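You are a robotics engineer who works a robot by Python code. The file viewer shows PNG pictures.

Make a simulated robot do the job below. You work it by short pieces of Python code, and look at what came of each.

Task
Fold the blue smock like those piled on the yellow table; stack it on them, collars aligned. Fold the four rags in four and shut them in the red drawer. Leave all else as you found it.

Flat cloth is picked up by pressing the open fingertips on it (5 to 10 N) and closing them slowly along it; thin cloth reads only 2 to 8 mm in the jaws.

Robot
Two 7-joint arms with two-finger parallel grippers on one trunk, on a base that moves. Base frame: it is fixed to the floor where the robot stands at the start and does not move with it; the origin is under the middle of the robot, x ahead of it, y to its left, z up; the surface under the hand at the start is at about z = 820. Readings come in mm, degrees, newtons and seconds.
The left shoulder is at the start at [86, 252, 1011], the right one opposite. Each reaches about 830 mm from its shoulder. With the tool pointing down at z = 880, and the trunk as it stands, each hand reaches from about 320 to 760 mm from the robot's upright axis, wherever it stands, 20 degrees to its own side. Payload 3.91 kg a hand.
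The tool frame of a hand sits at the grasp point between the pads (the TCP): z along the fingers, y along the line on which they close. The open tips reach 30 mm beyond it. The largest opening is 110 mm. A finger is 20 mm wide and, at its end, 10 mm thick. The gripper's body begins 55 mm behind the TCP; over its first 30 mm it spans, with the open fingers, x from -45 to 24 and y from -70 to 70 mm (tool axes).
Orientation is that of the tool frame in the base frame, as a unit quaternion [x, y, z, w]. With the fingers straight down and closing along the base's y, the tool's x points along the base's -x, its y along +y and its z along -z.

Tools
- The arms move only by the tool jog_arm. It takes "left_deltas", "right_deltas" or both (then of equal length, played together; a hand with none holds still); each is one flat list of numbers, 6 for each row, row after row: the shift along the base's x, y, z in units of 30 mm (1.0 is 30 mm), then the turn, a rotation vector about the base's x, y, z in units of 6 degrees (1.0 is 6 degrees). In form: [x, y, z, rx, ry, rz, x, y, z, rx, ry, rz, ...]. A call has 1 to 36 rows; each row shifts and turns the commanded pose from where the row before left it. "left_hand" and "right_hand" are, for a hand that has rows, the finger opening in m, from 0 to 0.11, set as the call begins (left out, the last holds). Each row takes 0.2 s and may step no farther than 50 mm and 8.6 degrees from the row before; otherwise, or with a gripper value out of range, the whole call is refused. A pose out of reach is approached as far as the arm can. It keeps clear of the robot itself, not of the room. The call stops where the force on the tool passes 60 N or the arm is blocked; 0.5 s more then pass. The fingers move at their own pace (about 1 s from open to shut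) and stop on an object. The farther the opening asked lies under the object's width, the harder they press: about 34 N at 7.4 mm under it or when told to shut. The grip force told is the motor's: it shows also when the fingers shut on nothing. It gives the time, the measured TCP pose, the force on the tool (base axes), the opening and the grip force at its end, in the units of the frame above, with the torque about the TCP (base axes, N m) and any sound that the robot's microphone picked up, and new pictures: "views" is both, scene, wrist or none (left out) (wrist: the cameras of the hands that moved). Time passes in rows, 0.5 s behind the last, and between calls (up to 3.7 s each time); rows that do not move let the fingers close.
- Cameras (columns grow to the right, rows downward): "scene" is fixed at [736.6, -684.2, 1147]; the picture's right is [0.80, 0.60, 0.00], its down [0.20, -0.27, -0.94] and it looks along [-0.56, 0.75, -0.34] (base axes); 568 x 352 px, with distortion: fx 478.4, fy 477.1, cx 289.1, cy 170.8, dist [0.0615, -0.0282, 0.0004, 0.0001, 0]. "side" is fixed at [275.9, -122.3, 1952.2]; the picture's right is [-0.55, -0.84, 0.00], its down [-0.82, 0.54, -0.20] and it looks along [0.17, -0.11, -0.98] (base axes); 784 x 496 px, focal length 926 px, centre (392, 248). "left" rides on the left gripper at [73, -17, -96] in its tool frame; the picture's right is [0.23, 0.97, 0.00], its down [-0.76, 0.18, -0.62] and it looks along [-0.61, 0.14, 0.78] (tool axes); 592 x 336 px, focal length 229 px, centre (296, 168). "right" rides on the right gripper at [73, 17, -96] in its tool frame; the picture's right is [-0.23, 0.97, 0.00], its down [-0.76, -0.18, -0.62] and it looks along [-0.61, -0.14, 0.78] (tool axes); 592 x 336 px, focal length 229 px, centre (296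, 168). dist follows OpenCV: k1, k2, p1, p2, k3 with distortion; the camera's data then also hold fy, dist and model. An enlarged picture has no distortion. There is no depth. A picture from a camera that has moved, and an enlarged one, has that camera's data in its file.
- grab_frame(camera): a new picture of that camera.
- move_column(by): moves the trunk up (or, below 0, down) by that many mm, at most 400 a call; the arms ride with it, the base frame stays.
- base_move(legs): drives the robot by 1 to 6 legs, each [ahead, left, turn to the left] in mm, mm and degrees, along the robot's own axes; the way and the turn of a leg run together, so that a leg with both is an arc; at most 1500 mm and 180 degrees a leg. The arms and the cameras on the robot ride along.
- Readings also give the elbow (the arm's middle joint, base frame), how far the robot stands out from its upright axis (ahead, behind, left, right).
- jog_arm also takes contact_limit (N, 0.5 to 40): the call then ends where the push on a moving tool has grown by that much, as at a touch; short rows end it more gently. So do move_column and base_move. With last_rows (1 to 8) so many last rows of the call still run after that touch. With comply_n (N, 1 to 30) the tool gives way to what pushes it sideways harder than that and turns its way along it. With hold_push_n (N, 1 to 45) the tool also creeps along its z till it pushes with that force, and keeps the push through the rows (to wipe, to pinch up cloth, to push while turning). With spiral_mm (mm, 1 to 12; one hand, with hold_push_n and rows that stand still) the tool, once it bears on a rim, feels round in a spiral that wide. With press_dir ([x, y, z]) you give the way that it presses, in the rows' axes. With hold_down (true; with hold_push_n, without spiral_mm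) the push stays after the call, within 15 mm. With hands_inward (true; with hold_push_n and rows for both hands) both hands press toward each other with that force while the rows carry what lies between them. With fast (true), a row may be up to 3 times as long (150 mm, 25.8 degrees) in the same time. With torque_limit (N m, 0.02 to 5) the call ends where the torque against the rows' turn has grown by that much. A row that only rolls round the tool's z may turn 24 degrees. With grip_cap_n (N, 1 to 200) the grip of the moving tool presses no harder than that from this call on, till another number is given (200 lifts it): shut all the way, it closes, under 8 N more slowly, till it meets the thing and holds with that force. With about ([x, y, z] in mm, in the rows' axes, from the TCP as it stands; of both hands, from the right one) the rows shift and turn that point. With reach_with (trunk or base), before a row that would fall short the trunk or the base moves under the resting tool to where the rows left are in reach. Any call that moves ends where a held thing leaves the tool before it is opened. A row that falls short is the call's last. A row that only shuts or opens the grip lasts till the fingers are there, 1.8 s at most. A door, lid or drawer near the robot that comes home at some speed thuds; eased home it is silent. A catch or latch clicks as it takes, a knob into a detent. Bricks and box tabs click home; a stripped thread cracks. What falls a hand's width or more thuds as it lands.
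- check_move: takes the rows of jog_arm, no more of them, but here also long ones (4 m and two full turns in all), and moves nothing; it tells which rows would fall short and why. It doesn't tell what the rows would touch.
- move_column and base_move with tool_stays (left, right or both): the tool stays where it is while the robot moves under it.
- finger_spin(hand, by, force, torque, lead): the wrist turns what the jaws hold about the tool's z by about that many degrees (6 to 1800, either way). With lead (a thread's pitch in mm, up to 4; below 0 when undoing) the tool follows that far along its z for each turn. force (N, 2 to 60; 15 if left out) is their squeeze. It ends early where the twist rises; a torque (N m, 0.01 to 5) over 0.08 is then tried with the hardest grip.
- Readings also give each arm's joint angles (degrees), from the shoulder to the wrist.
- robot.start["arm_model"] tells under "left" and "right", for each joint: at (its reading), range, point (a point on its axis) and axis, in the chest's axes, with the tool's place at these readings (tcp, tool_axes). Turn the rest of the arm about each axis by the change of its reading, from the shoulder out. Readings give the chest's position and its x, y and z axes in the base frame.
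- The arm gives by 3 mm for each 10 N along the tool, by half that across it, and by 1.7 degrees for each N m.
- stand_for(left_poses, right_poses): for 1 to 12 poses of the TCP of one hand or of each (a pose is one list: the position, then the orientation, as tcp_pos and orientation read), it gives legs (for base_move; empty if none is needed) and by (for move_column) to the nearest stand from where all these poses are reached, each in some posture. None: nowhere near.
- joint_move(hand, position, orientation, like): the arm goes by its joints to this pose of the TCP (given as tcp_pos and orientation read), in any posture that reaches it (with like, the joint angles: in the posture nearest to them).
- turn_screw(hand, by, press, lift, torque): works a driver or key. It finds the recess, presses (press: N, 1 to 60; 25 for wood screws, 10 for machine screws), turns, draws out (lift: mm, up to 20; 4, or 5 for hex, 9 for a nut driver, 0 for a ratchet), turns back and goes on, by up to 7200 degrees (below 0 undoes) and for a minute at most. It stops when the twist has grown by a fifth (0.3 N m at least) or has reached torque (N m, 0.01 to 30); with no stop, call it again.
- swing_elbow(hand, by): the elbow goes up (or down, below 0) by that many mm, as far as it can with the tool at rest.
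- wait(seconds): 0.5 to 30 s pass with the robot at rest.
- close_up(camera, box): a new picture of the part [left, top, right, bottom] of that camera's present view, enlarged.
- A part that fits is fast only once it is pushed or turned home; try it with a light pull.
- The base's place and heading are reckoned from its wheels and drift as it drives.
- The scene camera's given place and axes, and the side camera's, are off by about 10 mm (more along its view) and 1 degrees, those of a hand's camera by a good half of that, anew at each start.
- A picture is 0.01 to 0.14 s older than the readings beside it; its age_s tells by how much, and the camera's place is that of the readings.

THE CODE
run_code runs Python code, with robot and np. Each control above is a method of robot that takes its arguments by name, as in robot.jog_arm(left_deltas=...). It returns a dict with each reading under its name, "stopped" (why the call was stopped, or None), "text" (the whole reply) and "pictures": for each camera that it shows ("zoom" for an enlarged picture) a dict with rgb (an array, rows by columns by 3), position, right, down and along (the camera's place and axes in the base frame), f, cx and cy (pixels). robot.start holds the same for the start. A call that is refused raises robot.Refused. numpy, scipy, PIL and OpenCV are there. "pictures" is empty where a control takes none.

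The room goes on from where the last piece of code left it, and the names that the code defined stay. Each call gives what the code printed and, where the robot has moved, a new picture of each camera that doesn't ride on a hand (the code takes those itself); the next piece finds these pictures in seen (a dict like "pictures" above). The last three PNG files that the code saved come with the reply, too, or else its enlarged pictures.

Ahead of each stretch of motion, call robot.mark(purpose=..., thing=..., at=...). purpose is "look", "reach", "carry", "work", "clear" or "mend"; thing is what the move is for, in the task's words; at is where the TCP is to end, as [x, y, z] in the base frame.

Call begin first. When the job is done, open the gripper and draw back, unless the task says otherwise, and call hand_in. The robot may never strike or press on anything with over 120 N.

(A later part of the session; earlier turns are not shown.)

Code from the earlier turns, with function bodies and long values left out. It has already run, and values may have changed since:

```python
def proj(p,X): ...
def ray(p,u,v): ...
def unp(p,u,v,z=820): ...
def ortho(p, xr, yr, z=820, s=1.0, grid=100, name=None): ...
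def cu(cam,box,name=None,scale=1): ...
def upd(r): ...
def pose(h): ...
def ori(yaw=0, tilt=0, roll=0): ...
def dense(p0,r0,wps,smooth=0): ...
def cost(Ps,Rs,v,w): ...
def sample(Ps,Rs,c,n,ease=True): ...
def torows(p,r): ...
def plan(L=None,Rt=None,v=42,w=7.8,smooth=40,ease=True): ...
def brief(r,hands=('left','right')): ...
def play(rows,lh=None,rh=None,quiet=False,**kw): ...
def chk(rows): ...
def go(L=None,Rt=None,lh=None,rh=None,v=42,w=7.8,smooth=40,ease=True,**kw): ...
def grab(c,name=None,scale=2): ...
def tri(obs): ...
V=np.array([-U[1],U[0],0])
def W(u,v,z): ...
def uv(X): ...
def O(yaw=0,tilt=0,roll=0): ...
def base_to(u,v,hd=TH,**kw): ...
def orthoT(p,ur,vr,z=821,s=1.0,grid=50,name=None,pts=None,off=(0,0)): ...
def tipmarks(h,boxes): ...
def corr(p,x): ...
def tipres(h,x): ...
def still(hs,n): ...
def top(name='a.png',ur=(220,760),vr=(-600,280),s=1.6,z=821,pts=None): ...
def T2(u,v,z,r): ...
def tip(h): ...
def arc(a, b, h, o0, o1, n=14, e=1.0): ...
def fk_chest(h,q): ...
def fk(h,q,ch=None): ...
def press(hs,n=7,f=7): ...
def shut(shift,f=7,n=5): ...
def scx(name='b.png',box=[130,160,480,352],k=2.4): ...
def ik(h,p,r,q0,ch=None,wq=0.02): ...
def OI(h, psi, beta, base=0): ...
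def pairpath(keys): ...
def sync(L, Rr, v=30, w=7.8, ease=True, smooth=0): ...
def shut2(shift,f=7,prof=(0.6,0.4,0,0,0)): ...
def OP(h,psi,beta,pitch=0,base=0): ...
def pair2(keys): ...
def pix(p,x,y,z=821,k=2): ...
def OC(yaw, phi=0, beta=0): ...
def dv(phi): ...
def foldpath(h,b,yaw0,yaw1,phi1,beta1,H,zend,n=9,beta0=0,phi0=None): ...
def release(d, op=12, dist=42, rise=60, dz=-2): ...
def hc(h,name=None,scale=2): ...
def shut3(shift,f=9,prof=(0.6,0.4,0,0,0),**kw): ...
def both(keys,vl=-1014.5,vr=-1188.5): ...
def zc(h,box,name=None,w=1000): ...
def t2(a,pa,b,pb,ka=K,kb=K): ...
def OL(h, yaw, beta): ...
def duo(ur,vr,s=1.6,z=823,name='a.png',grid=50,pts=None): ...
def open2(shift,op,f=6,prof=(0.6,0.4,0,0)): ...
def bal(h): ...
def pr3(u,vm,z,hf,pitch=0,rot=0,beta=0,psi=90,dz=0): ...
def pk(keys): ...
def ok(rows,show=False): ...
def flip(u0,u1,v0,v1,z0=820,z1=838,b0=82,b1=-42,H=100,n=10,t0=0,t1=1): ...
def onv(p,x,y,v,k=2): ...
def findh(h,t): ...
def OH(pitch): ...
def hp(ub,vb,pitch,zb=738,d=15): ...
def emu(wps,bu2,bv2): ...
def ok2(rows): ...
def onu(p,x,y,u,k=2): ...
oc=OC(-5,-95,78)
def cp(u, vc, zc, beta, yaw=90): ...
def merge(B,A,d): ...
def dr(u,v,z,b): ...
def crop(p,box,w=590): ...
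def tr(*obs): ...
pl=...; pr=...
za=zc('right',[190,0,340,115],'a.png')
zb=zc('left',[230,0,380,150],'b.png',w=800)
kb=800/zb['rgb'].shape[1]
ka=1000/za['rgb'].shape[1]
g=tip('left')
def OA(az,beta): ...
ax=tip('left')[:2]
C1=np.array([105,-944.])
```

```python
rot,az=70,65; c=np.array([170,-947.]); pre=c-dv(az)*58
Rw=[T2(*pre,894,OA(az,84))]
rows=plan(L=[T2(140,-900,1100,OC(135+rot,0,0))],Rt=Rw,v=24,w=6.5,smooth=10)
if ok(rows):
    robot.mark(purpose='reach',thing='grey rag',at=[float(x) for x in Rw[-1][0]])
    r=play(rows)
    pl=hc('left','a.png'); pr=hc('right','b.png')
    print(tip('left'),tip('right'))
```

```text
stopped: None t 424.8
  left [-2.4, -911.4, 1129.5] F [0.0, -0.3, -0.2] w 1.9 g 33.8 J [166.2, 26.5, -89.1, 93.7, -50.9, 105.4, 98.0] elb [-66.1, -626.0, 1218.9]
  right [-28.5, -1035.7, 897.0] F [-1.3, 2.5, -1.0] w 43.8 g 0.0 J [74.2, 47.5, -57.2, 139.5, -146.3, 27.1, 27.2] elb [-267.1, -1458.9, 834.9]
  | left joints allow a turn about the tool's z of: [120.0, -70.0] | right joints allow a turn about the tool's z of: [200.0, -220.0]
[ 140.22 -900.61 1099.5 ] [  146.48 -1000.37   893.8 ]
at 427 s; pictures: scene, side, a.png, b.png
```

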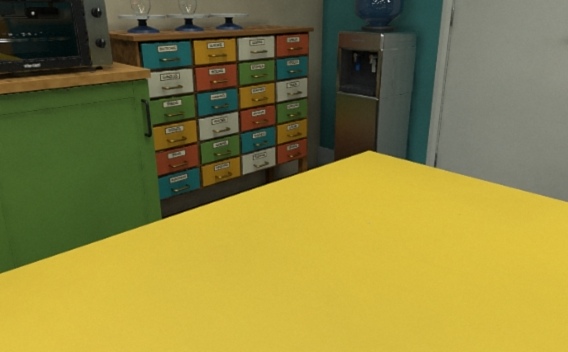

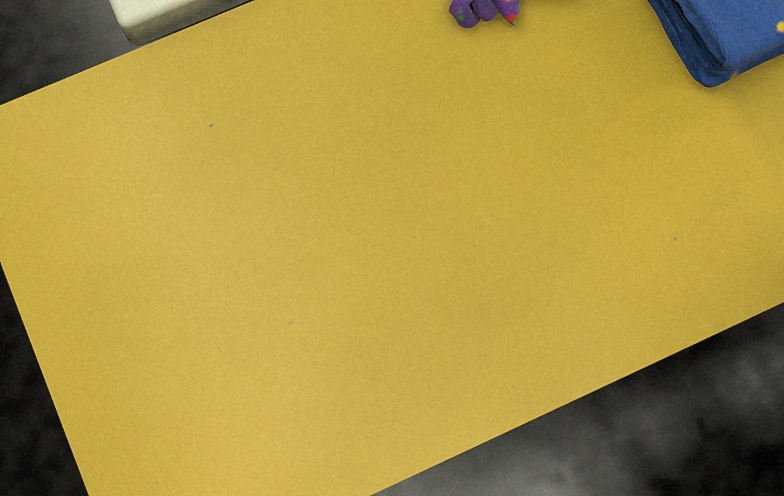

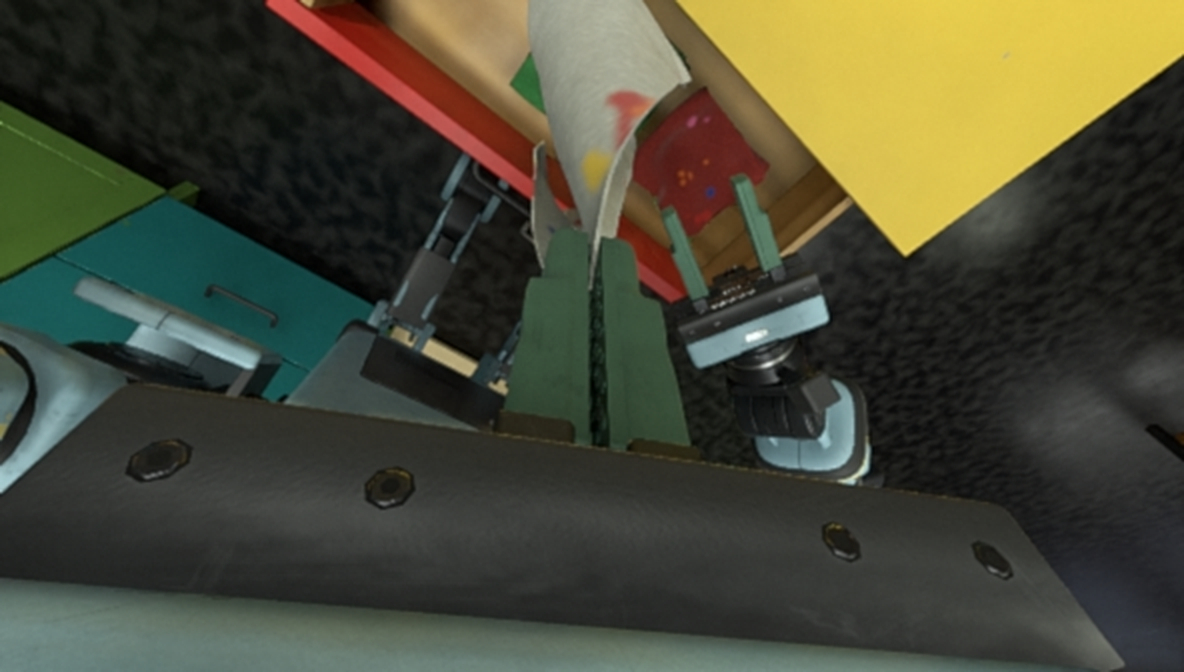

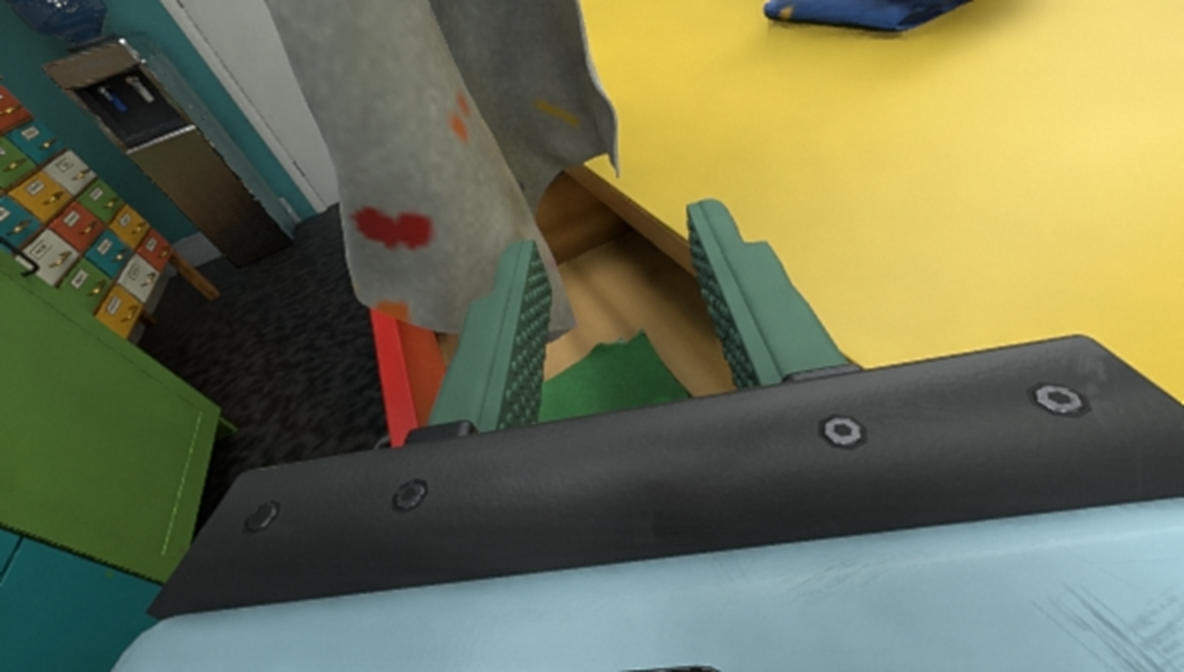

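```python
za=zc('right',[240,0,380,130],'a.png',w=800); zb=zc('left',[280,0,410,130],'b.png',w=800)
print(za['rgb'].shape,zb['rgb'].shape)
print(tr((pr,618,176),(pl,691,81)))
print('rtips',tr((pr,522,241),(pl,668,209)),tr((pr,703,201),(pl,739,176)))
```

```text
(336, 592, 3) (336, 592, 3)
(array([ 184.2, -943.4,  883.5]), [5.8, 5.8])
rtips (array([ 122.7, -987.2,  901.9]), [1.2, 1.2]) (array([  170.7, -1010.3,   901.8]), [2.0, 2.0])
at 429 s; pictures: a.png, b.png
```

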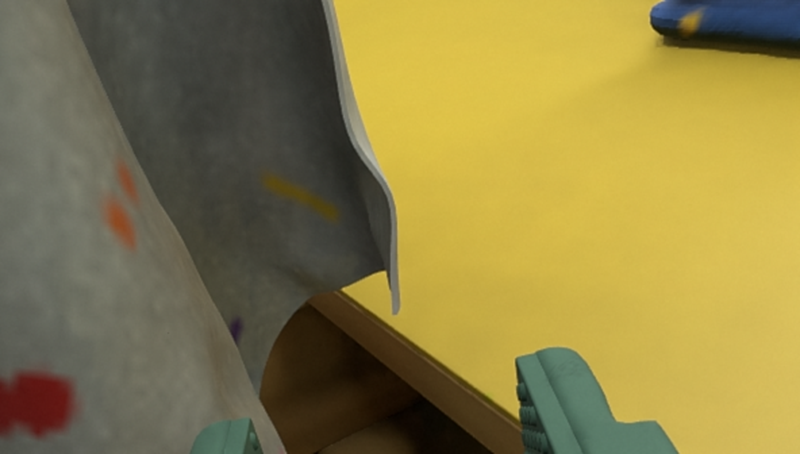

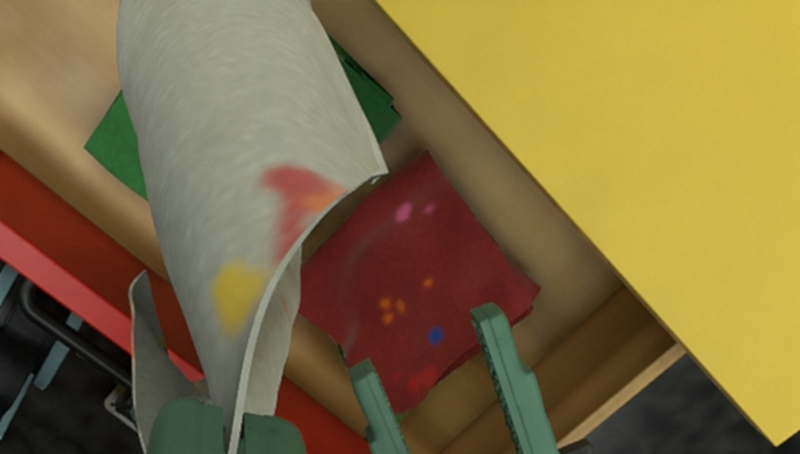

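```python
k8=800/592
p0,r0=pose('right')
for pa,pb in [((397,314),(372,182)),((393,200),(386,174)),((397,314),(386,174))]:
    X,e=t2(za,pa,zb,pb,k8,k8); print(X,e,(r0.inv().apply(W(*X)-p0)-[0,0,30]).round(1),np.linalg.norm(X-tip('left')).round())
```

```text
[ 174.4 -946.9  884.7] 3.3 [-2.6  2.7 60.9] 222.0
[ 180.8 -943.   907.6] 3.2 [20.8  6.8 64.7] 201.0
[ 177.1 -948.   884.9] 2.4 [-2.4  5.6 61. ] 223.0
at 429 s; pictures: none, as the robot has not moved
```

```python
tgt=p0+r0.apply([9,4,79])
robot.mark(purpose='reach',thing='grey rag',at=[float(x) for x in tgt])
r=go(Rt=[(tgt,r0)],v=22)
pr=hc('right','a.png')
r=play(still(['right'],1),rh=0)
pr=hc('right','b.png'); pl=hc('left','c.png'); print(tip('left'),tip('right'))
```

```text
stopped: None t 430.4
  right [18.8, -971.2, 897.0] F [-1.5, 2.5, -1.2] w 43.8 g 0.1 J [78.7, 31.7, -60.2, 128.4, -148.9, 32.7, 25.7] elb [-205.9, -1392.1, 810.9]
  | right joints allow a turn about the tool's z of: [180.0, -220.0]
stopped: None t 431.7
  right [19.0, -971.2, 897.5] F [-1.5, 2.5, -1.3] w 1.7 g 34.0 J [78.7, 31.7, -60.1, 128.4, -148.8, 32.8, 25.7] elb [-205.9, -1392.1, 810.9]
  | right joints allow a turn about the tool's z of: [180.0, -220.0]
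[ 140.44 -900.37 1099.5 ] [ 183.28 -929.23  894.26]
at 432 s; pictures: scene, side, a.png, b.png, c.png
```

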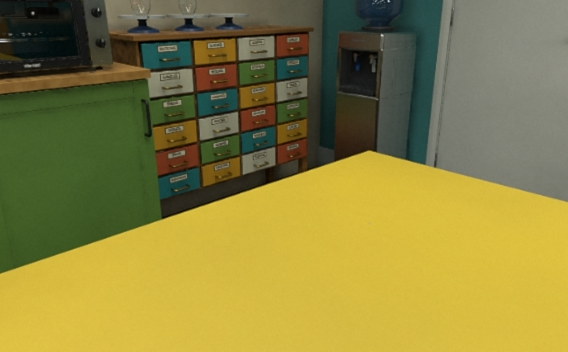

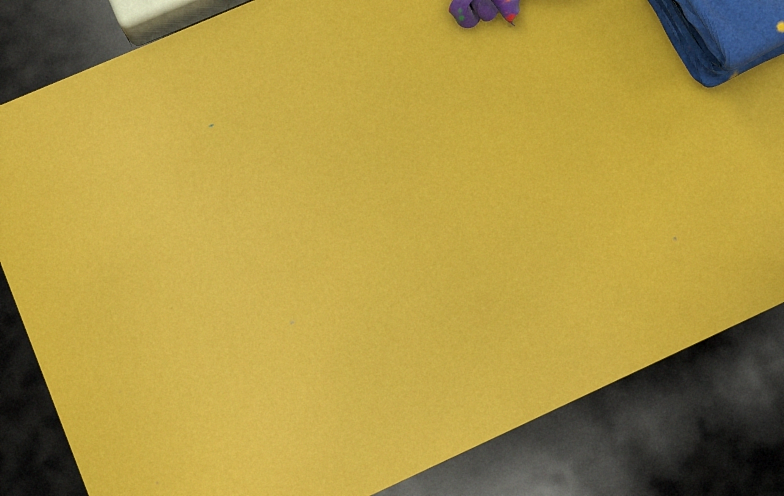

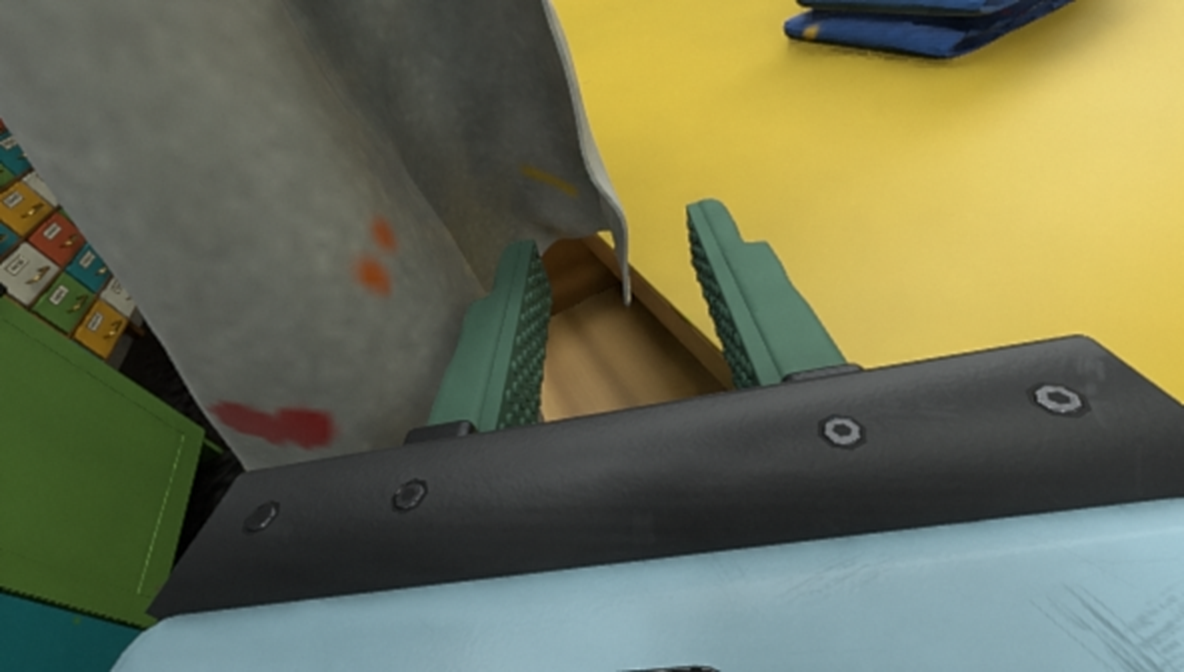

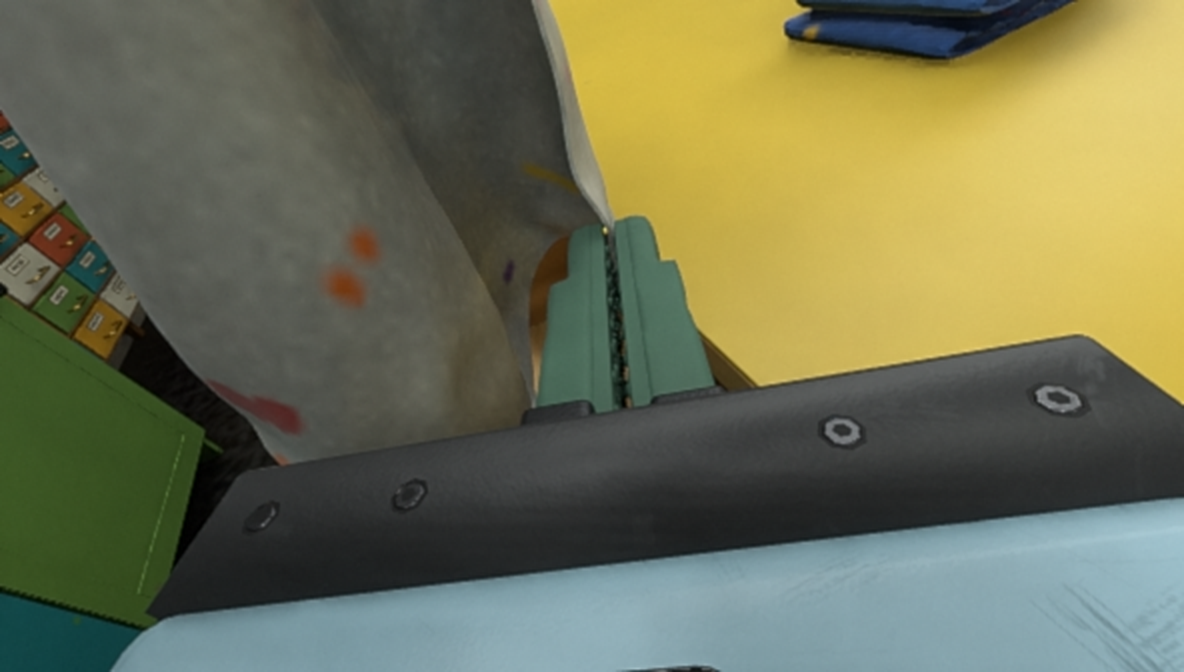

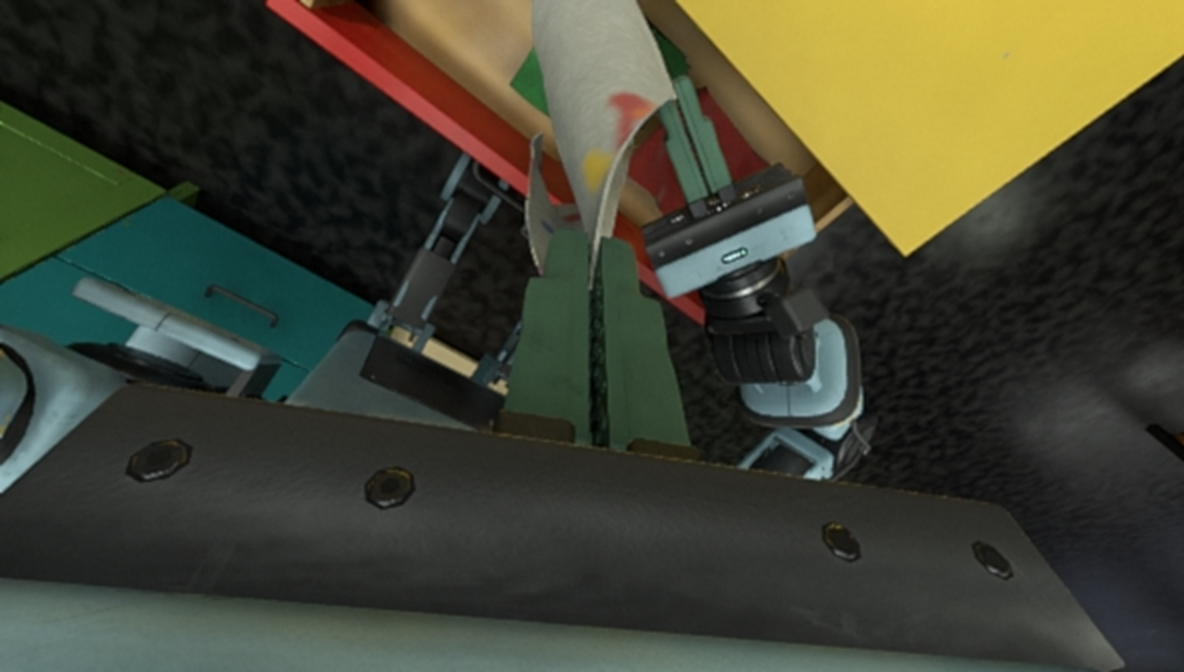

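```python
def arc_pair(Lend,Rend,yaw0,bl0,bl1,az0,br0,br1,n=8,lift=25):
    l0=tip('left'); d0=tip('right')-l0; d1=np.array(Rend,float)-Lend
    n0,n1=np.linalg.norm(d0),np.linalg.norm(d1); om=np.arccos(d0@d1/n0/n1)
    L=[];Rr=[]
    for s in np.linspace(0,1,n+1)[1:]:
        l=l0+(np.array(Lend)-l0)*s**1.3+[0,0,lift*np.sin(np.pi*s)]
        d=(np.sin((1-s)*om)*d0/n0+np.sin(s*om)*d1/n1)/np.sin(om)*(n0+(n1-n0)*s-6*np.sin(np.pi*s))
        L.append(T2(*l,OC(yaw0+(90-yaw0)*s,90,bl0+(bl1-bl0)*s)))
        Rr.append(T2(*(l+d),OA(az0+(90-az0)*min(1,s*1.5),br0+(br1-br0)*s)))
    return L,Rr
L,Rr=arc_pair((160,-1044,1085),(160,-1256,1085),205,0,42,65,84,14,lift=10)
rows=sync(L,Rr,v=30,w=7); print(len(rows['left']))
a={h+'_deltas':[float(round(x,5)) for x in vv[:36].ravel()] for h,vv in rows.items()}
print(robot.check_move(**a)['text'][:700])
```

```text
19
every row is in reach
at 432 s; pictures: scene, side
```

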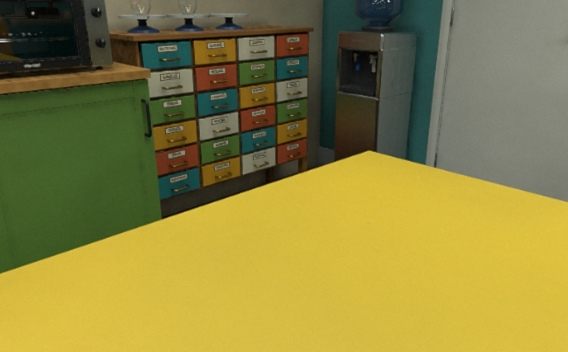

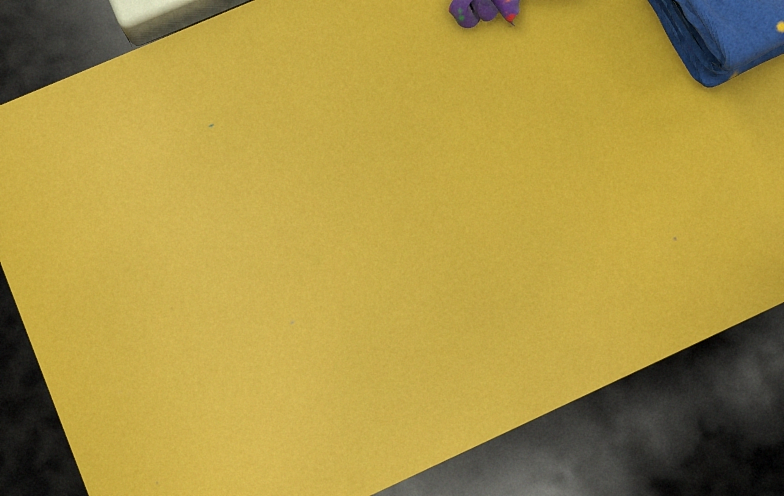

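```python
robot.mark(purpose='work',thing='grey rag',at=[float(x) for x in Rr[-1][0]])
r=play(rows)
pl=hc('left','a.png'); pr=hc('right','b.png'); print(tip('left'),tip('right'))
```

```text
stopped: None t 436.7
  left [-1.9, -1036.4, 1107.0] F [0.1, -0.2, -0.1] w 1.9 g 34.6 J [136.2, 24.2, -61.8, 100.7, -67.5, 77.6, -5.1] elb [4.1, -647.0, 1089.1]
  right [-39.0, -1273.3, 1114.2] F [0.4, 0.8, -0.5] w 1.7 g 34.3 J [147.7, 51.9, -68.6, 98.4, -58.2, 113.2, -29.0] elb [-231.0, -1481.0, 1111.0]
  | left joints allow a turn about the tool's z of: [20.0, -200.0] | right joints allow a turn about the tool's z of: [210.0, -140.0]
[  160.22 -1044.04  1084.74] [  160.7  -1256.38  1085.11]
at 439 s; pictures: scene, side, a.png, b.png
```

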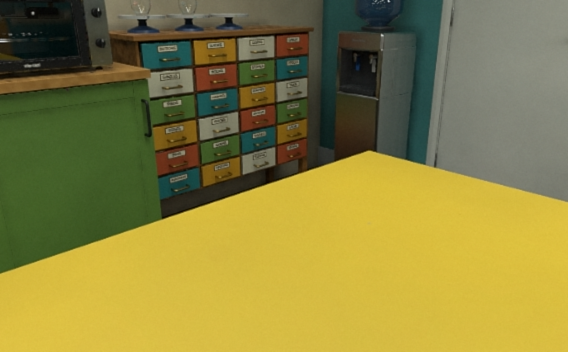

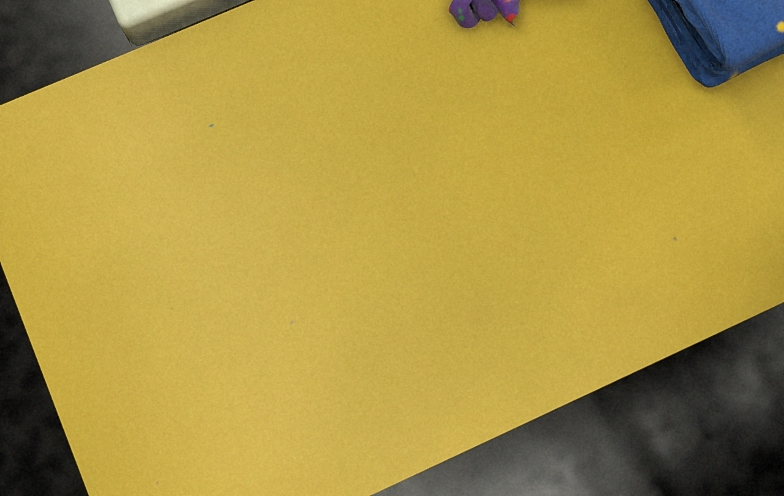

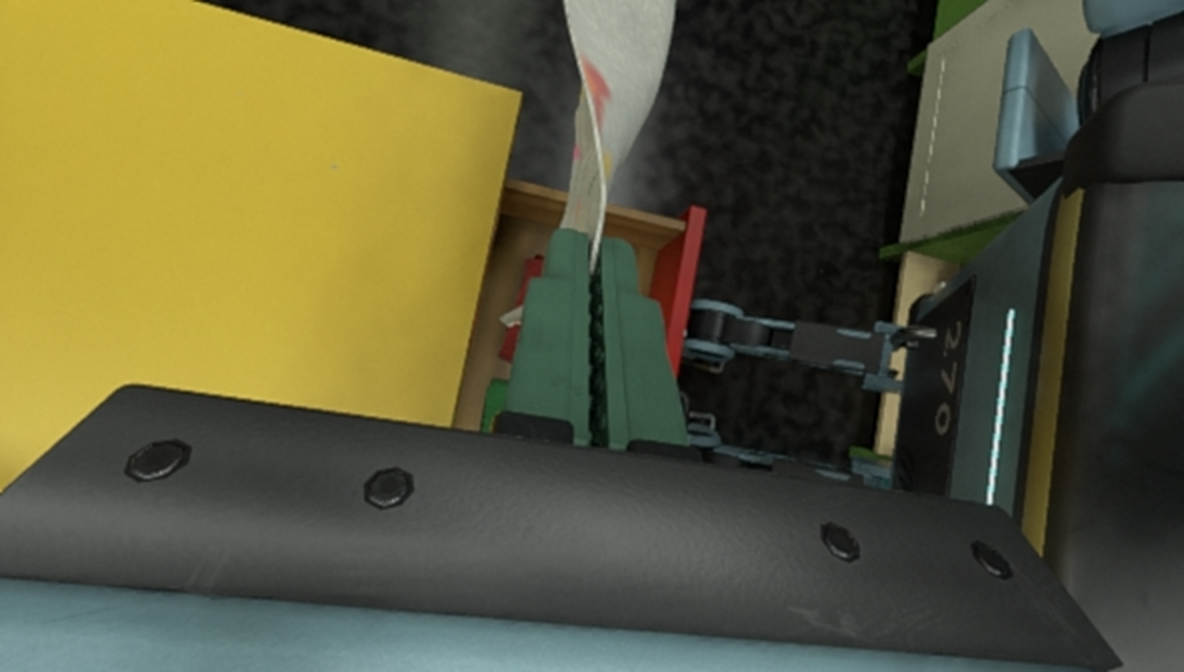

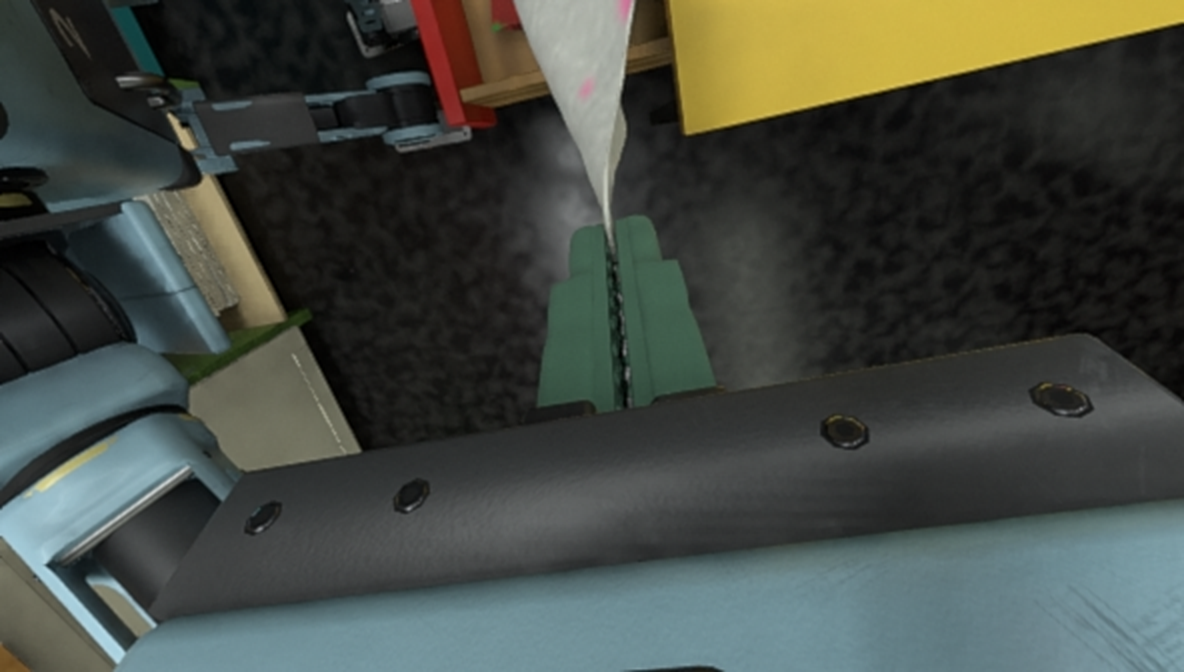

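```python
for x,y in [(597,260),(604,200),(598,140),(582,70),(566,0)]: print('L',pix(pl,x,y,1092).round())
for x,y in [(609,230),(607,170),(620,90),(632,10)]: print('R',pix(pr,x,y,1092).round())
print(pix(pl,502,320,850),pix(pl,675,10,850),pix(pr,516,5,850),pix(pr,626,125,850))
print('table corner',pix(pl,521,93,820),pix(pr,685,134,820))
za=zc('right',[240,0,380,130],'a.png',w=800); zb=zc('left',[230,0,380,180],'b.png',w=800)
```

```text
L [  159. -1044.]
L [  160. -1061.]
L [  164. -1078.]
L [  172. -1097.]
L [  180. -1116.]
R [  161. -1249.]
R [  164. -1233.]
R [  171. -1215.]
R [  177. -1200.]
[  193.45 -1039.9 ] [   97.38 -1331.83] [  116.19 -1136.57] [  173.44 -1225.82]
table corner [  214.89 -1241.83] [  217.96 -1243.32]
at 439 s; pictures: a.png, b.png
```

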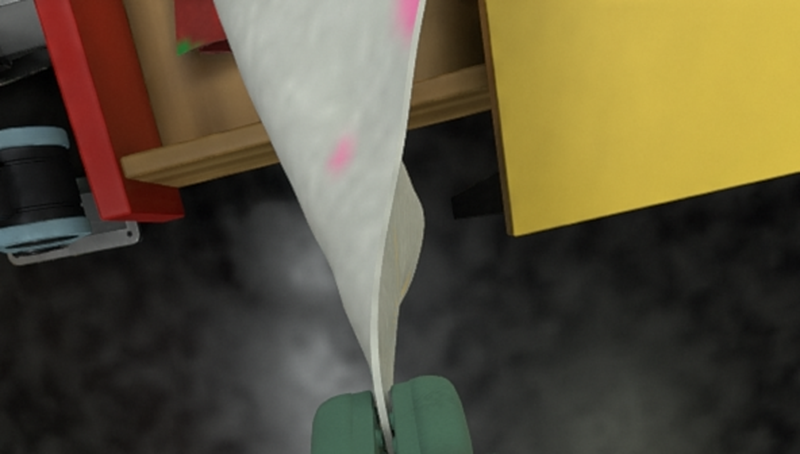

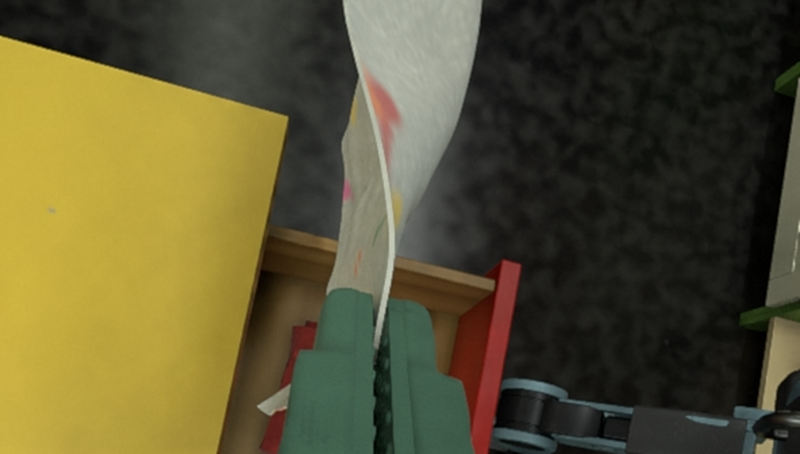

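```python
def pk2(keys,bl=42,br=14):
    L=[];Rr=[]
    for k in keys:
        u,vm,z,hf,pitch=k[:5]; rot=k[5] if len(k)>5 else 0
        c=np.array([u,vm]); d=dv(90+rot)*hf
        L.append(T2(*(c+d),z,OP('left',90,bl,pitch,rot))); Rr.append(T2(*(c-d),z,OP('right',-90,br,pitch,rot)))
    return L,Rr
vm=-1147
keys=[(168,vm,1045,109,0),(190,vm,1022,110,0),(250,vm,995,110,0),(320,vm,968,110,4),(386,vm,952,110,8)]
L,Rr=pk2(keys); rows=sync(L,Rr,v=22,w=6)
back=[(368,vm,934,110,18),(330,vm,912,110,28),(290,vm,878,110,36),(265,vm,842,110,40)]
L2,R2=pk2(keys+back); print(len(rows['left']),ok2(sync(L2,R2,v=30,w=6)))
if ok(rows):
    robot.mark(purpose='work',thing='grey rag',at=[float(x) for x in Rr[-1][0]])
    r=play(rows)
    pl=hc('left','a.png'); pr=hc('right','b.png'); print(tip('left'),tip('right'))
    duo((180,460),(-1320,-980),s=1.8,z=822,name='c.png')
```

```text
14 OK
stopped: None t 442.2
  left [218.9, -1064.9, 974.0] F [0.0, -0.2, -0.1] w 1.9 g 34.4 J [124.9, 12.1, -68.2, 57.8, -77.1, 73.7, -48.6] elb [17.9, -719.9, 1023.9]
  right [178.9, -1308.5, 980.2] F [-0.1, 0.8, -0.5] w 1.7 g 33.9 J [133.6, 34.5, -77.0, 61.8, -83.4, 95.5, -61.7] elb [-138.1, -1414.0, 1063.9]
  | left joints allow a turn about the tool's z of: [120.0, -230.0] | right joints allow a turn about the tool's z of: [230.0, -110.0]
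[  386.03 -1037.53   951.86] [  385.37 -1257.13   951.37]
at 443 s; pictures: scene, side, a.png, b.png, c.png
```

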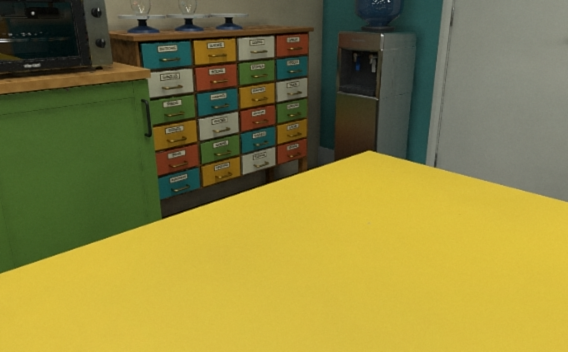

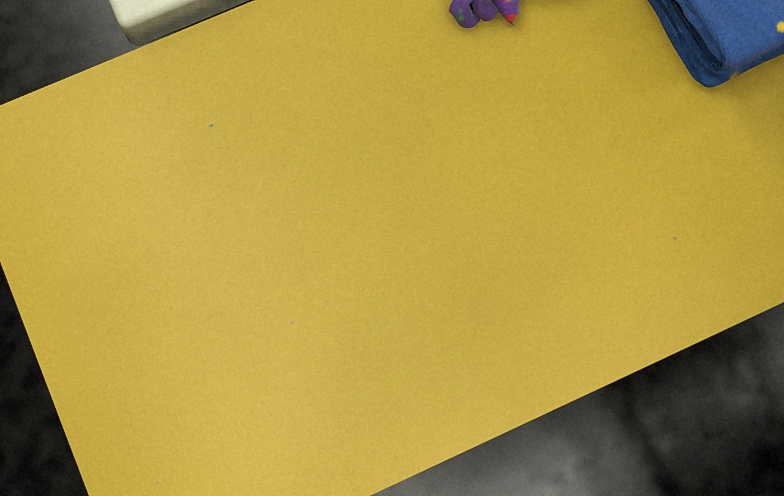

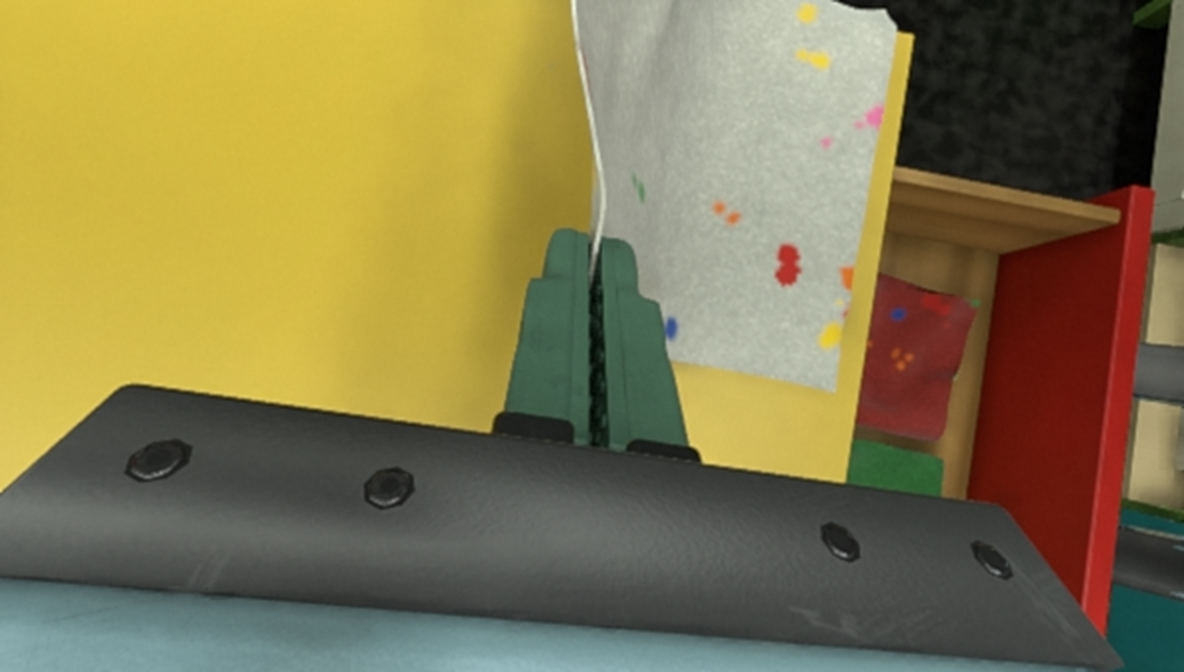

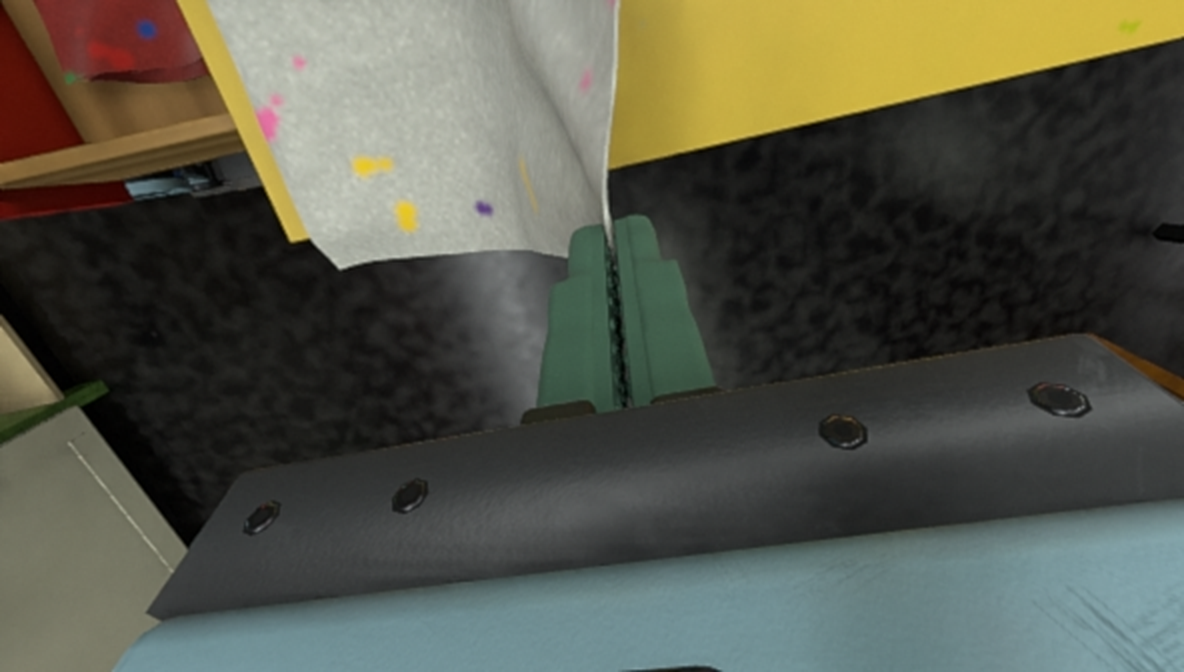

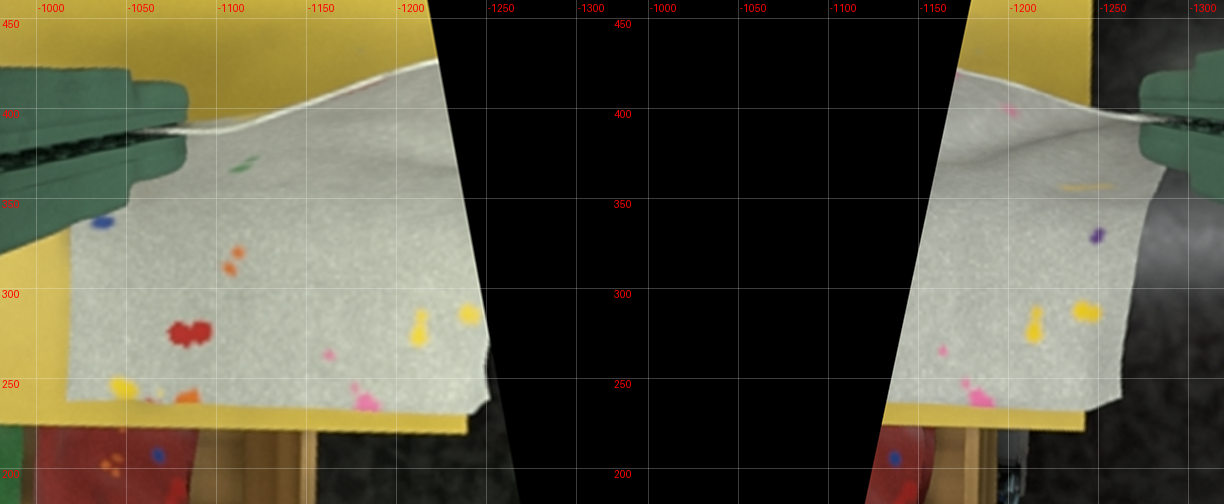

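```python
vm=-1145
back=[(364,vm,934,111,18,-1),(322,vm,910,112,28,-2),(278,vm,876,112.5,36,-2),(249,vm,840,112.5,40,-2)]
L,Rr=pk2(back); rows=sync(L,Rr,v=20,w=6)
if ok(rows):
    robot.mark(purpose='work',thing='grey rag',at=[float(x) for x in Rr[-1][0]])
    r=play(rows)
    pl=hc('left','a.png'); pr=hc('right','b.png'); print(tip('left'),tip('right'))
    duo((180,460),(-1320,-980),s=1.8,z=824,name='c.png')
```

```text
stopped: None t 445.4
  left [77.9, -1036.9, 857.0] F [0.3, -0.3, 0.1] w 1.9 g 33.7 J [106.7, 34.8, -78.2, 118.2, -129.6, 48.6, -18.5] elb [-16.0, -588.9, 930.1]
  right [25.6, -1283.8, 862.6] F [-1.5, 1.4, -1.3] w 1.7 g 34.1 J [113.4, 71.3, -79.2, 132.7, -123.0, 61.9, -25.0] elb [-312.2, -1530.0, 993.0]
  | left joints allow a turn about the tool's z of: [220.0, -250.0] | right joints allow a turn about the tool's z of: [200.0, -150.0]
[  252.7  -1032.53   839.89] [  245.05 -1257.27   840.32]
at 445 s; pictures: scene, side, a.png, b.png, c.png
```

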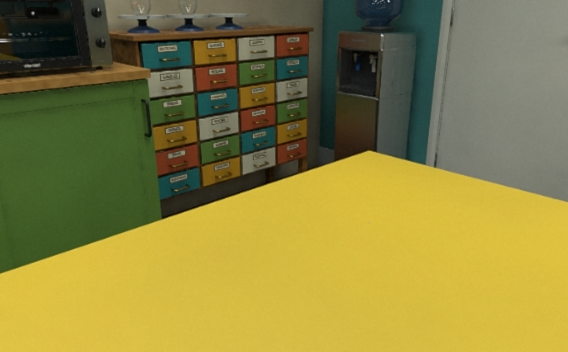

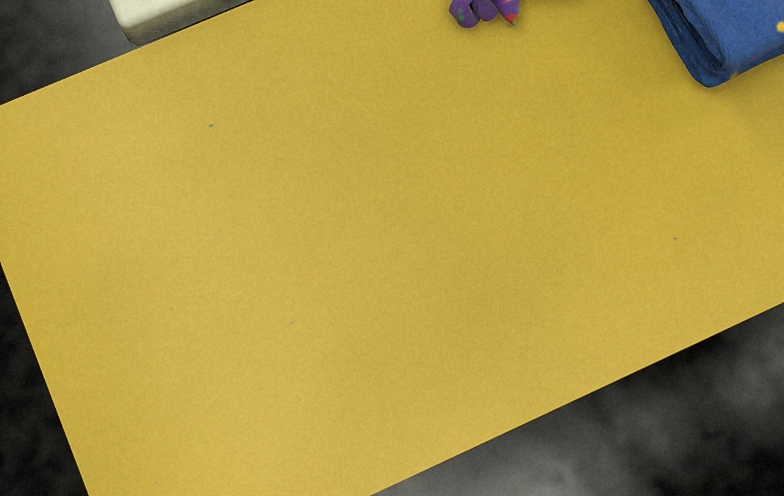

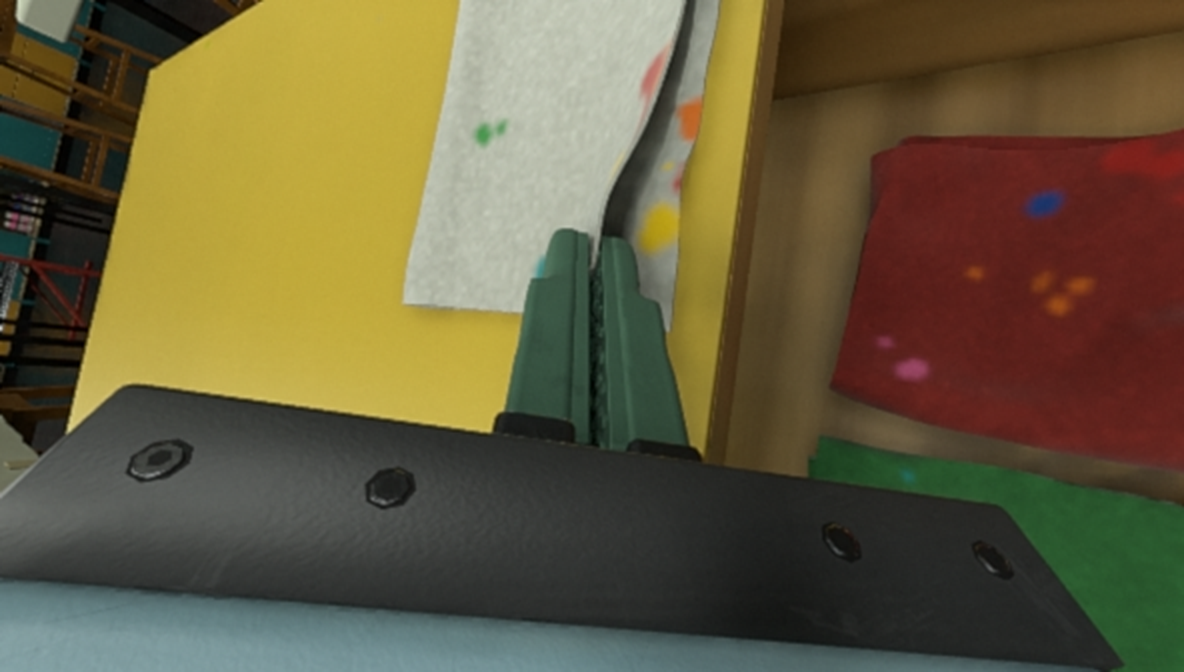

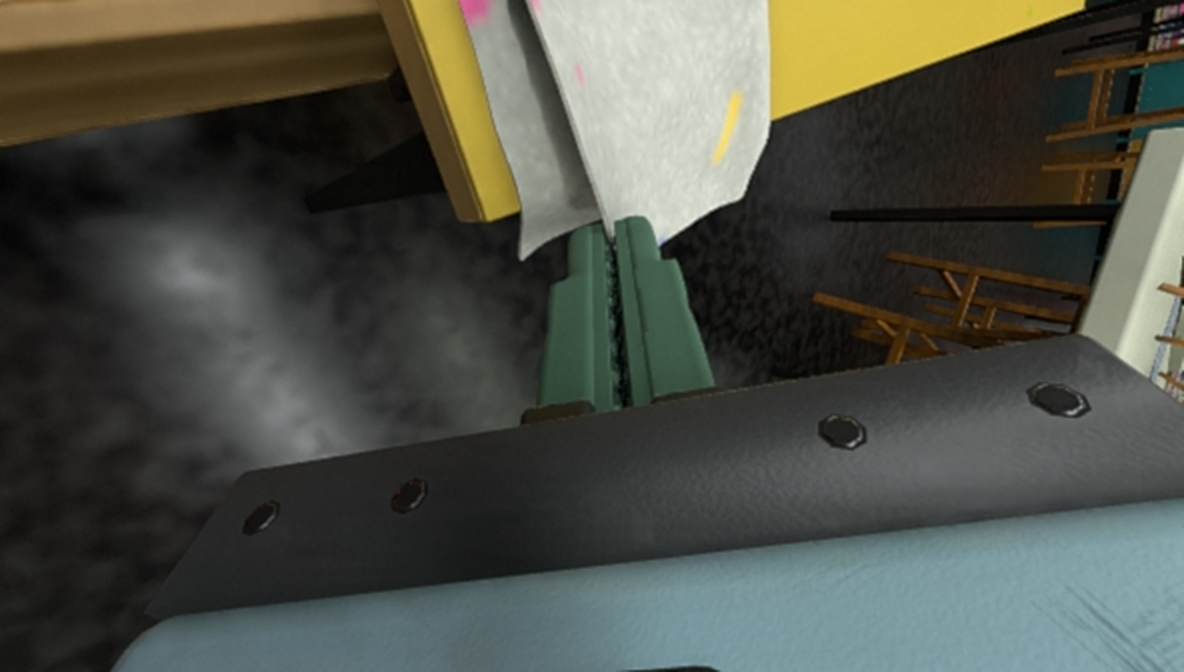

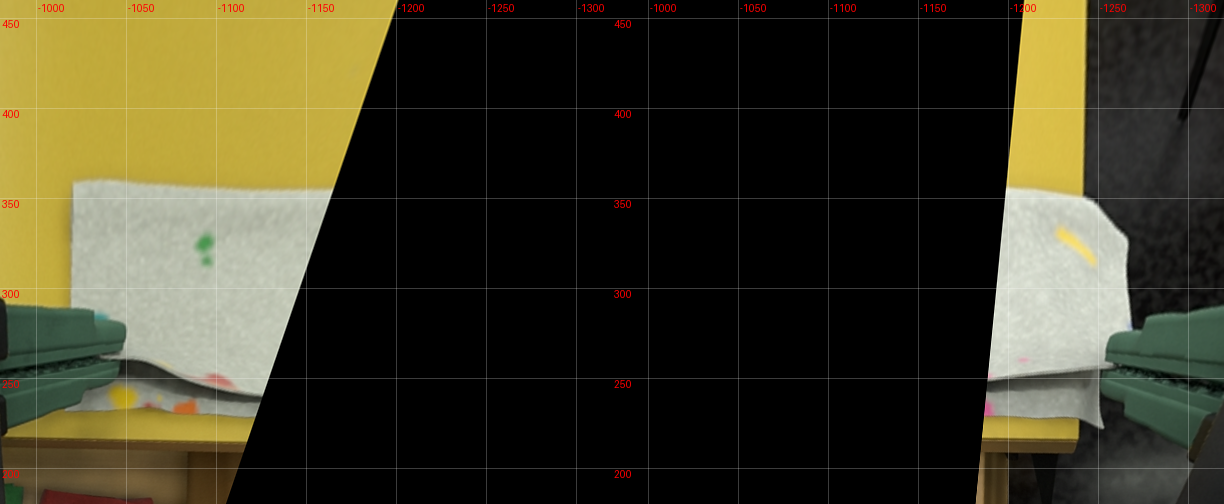

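```python
L,Rr=pk2([(243,vm,839,113,40,-2)])
robot.mark(purpose='work',thing='grey rag',at=[float(x) for x in Rr[-1][0]])
r=play(sync(L,Rr,v=10),quiet=True)
robot.mark(purpose='clear',thing='grey rag',at=[float(x) for x in W(292,-1345,826)])
rows={h:np.array([[0,0,.05,0,0,0],[0,0,.05,0,0,0]]) for h in('left','right')}
r=play(rows,lh=13,rh=13)
pL,rL=pose('left'); pR,rR=pose('right')
Lw=[(pL+rL.apply([0,0,-40]),rL),T2(215,-900,945,OP('left',90,48,15))]
Rw=[(pR+rR.apply([0,0,-36])-8*V,rR),T2(250,-1315,865,OC(-45,-120,55)),T2(290,-1318,824,oc)]
A=plan(L=Lw,v=30,w=7,smooth=15)['left']; B=plan(Rt=Rw,v=26,w=7.5,smooth=15)['right']
rows=merge(A,B,0); print(len(A),len(B),ok2(rows))
```

```text
stopped: None t 446.8
  left [72.5, -1035.4, 859.1] F [0.2, -0.3, 0.1] w 13.0 g 0.1 J [106.5, 35.0, -77.8, 119.4, -130.1, 49.4, -17.7] elb [-16.0, -587.9, 929.2]
  right [19.3, -1283.6, 863.8] F [-2.0, 1.2, -1.2] w 12.7 g 0.1 J [113.2, 72.1, -79.0, 134.1, -123.4, 62.3, -24.5] elb [-316.8, -1530.9, 994.0]
  | left joints allow a turn about the tool's z of: [220.0, -250.0] | right joints allow a turn about the tool's z of: [200.0, -150.0]
7 14 OK
at 447 s; pictures: scene, side
```

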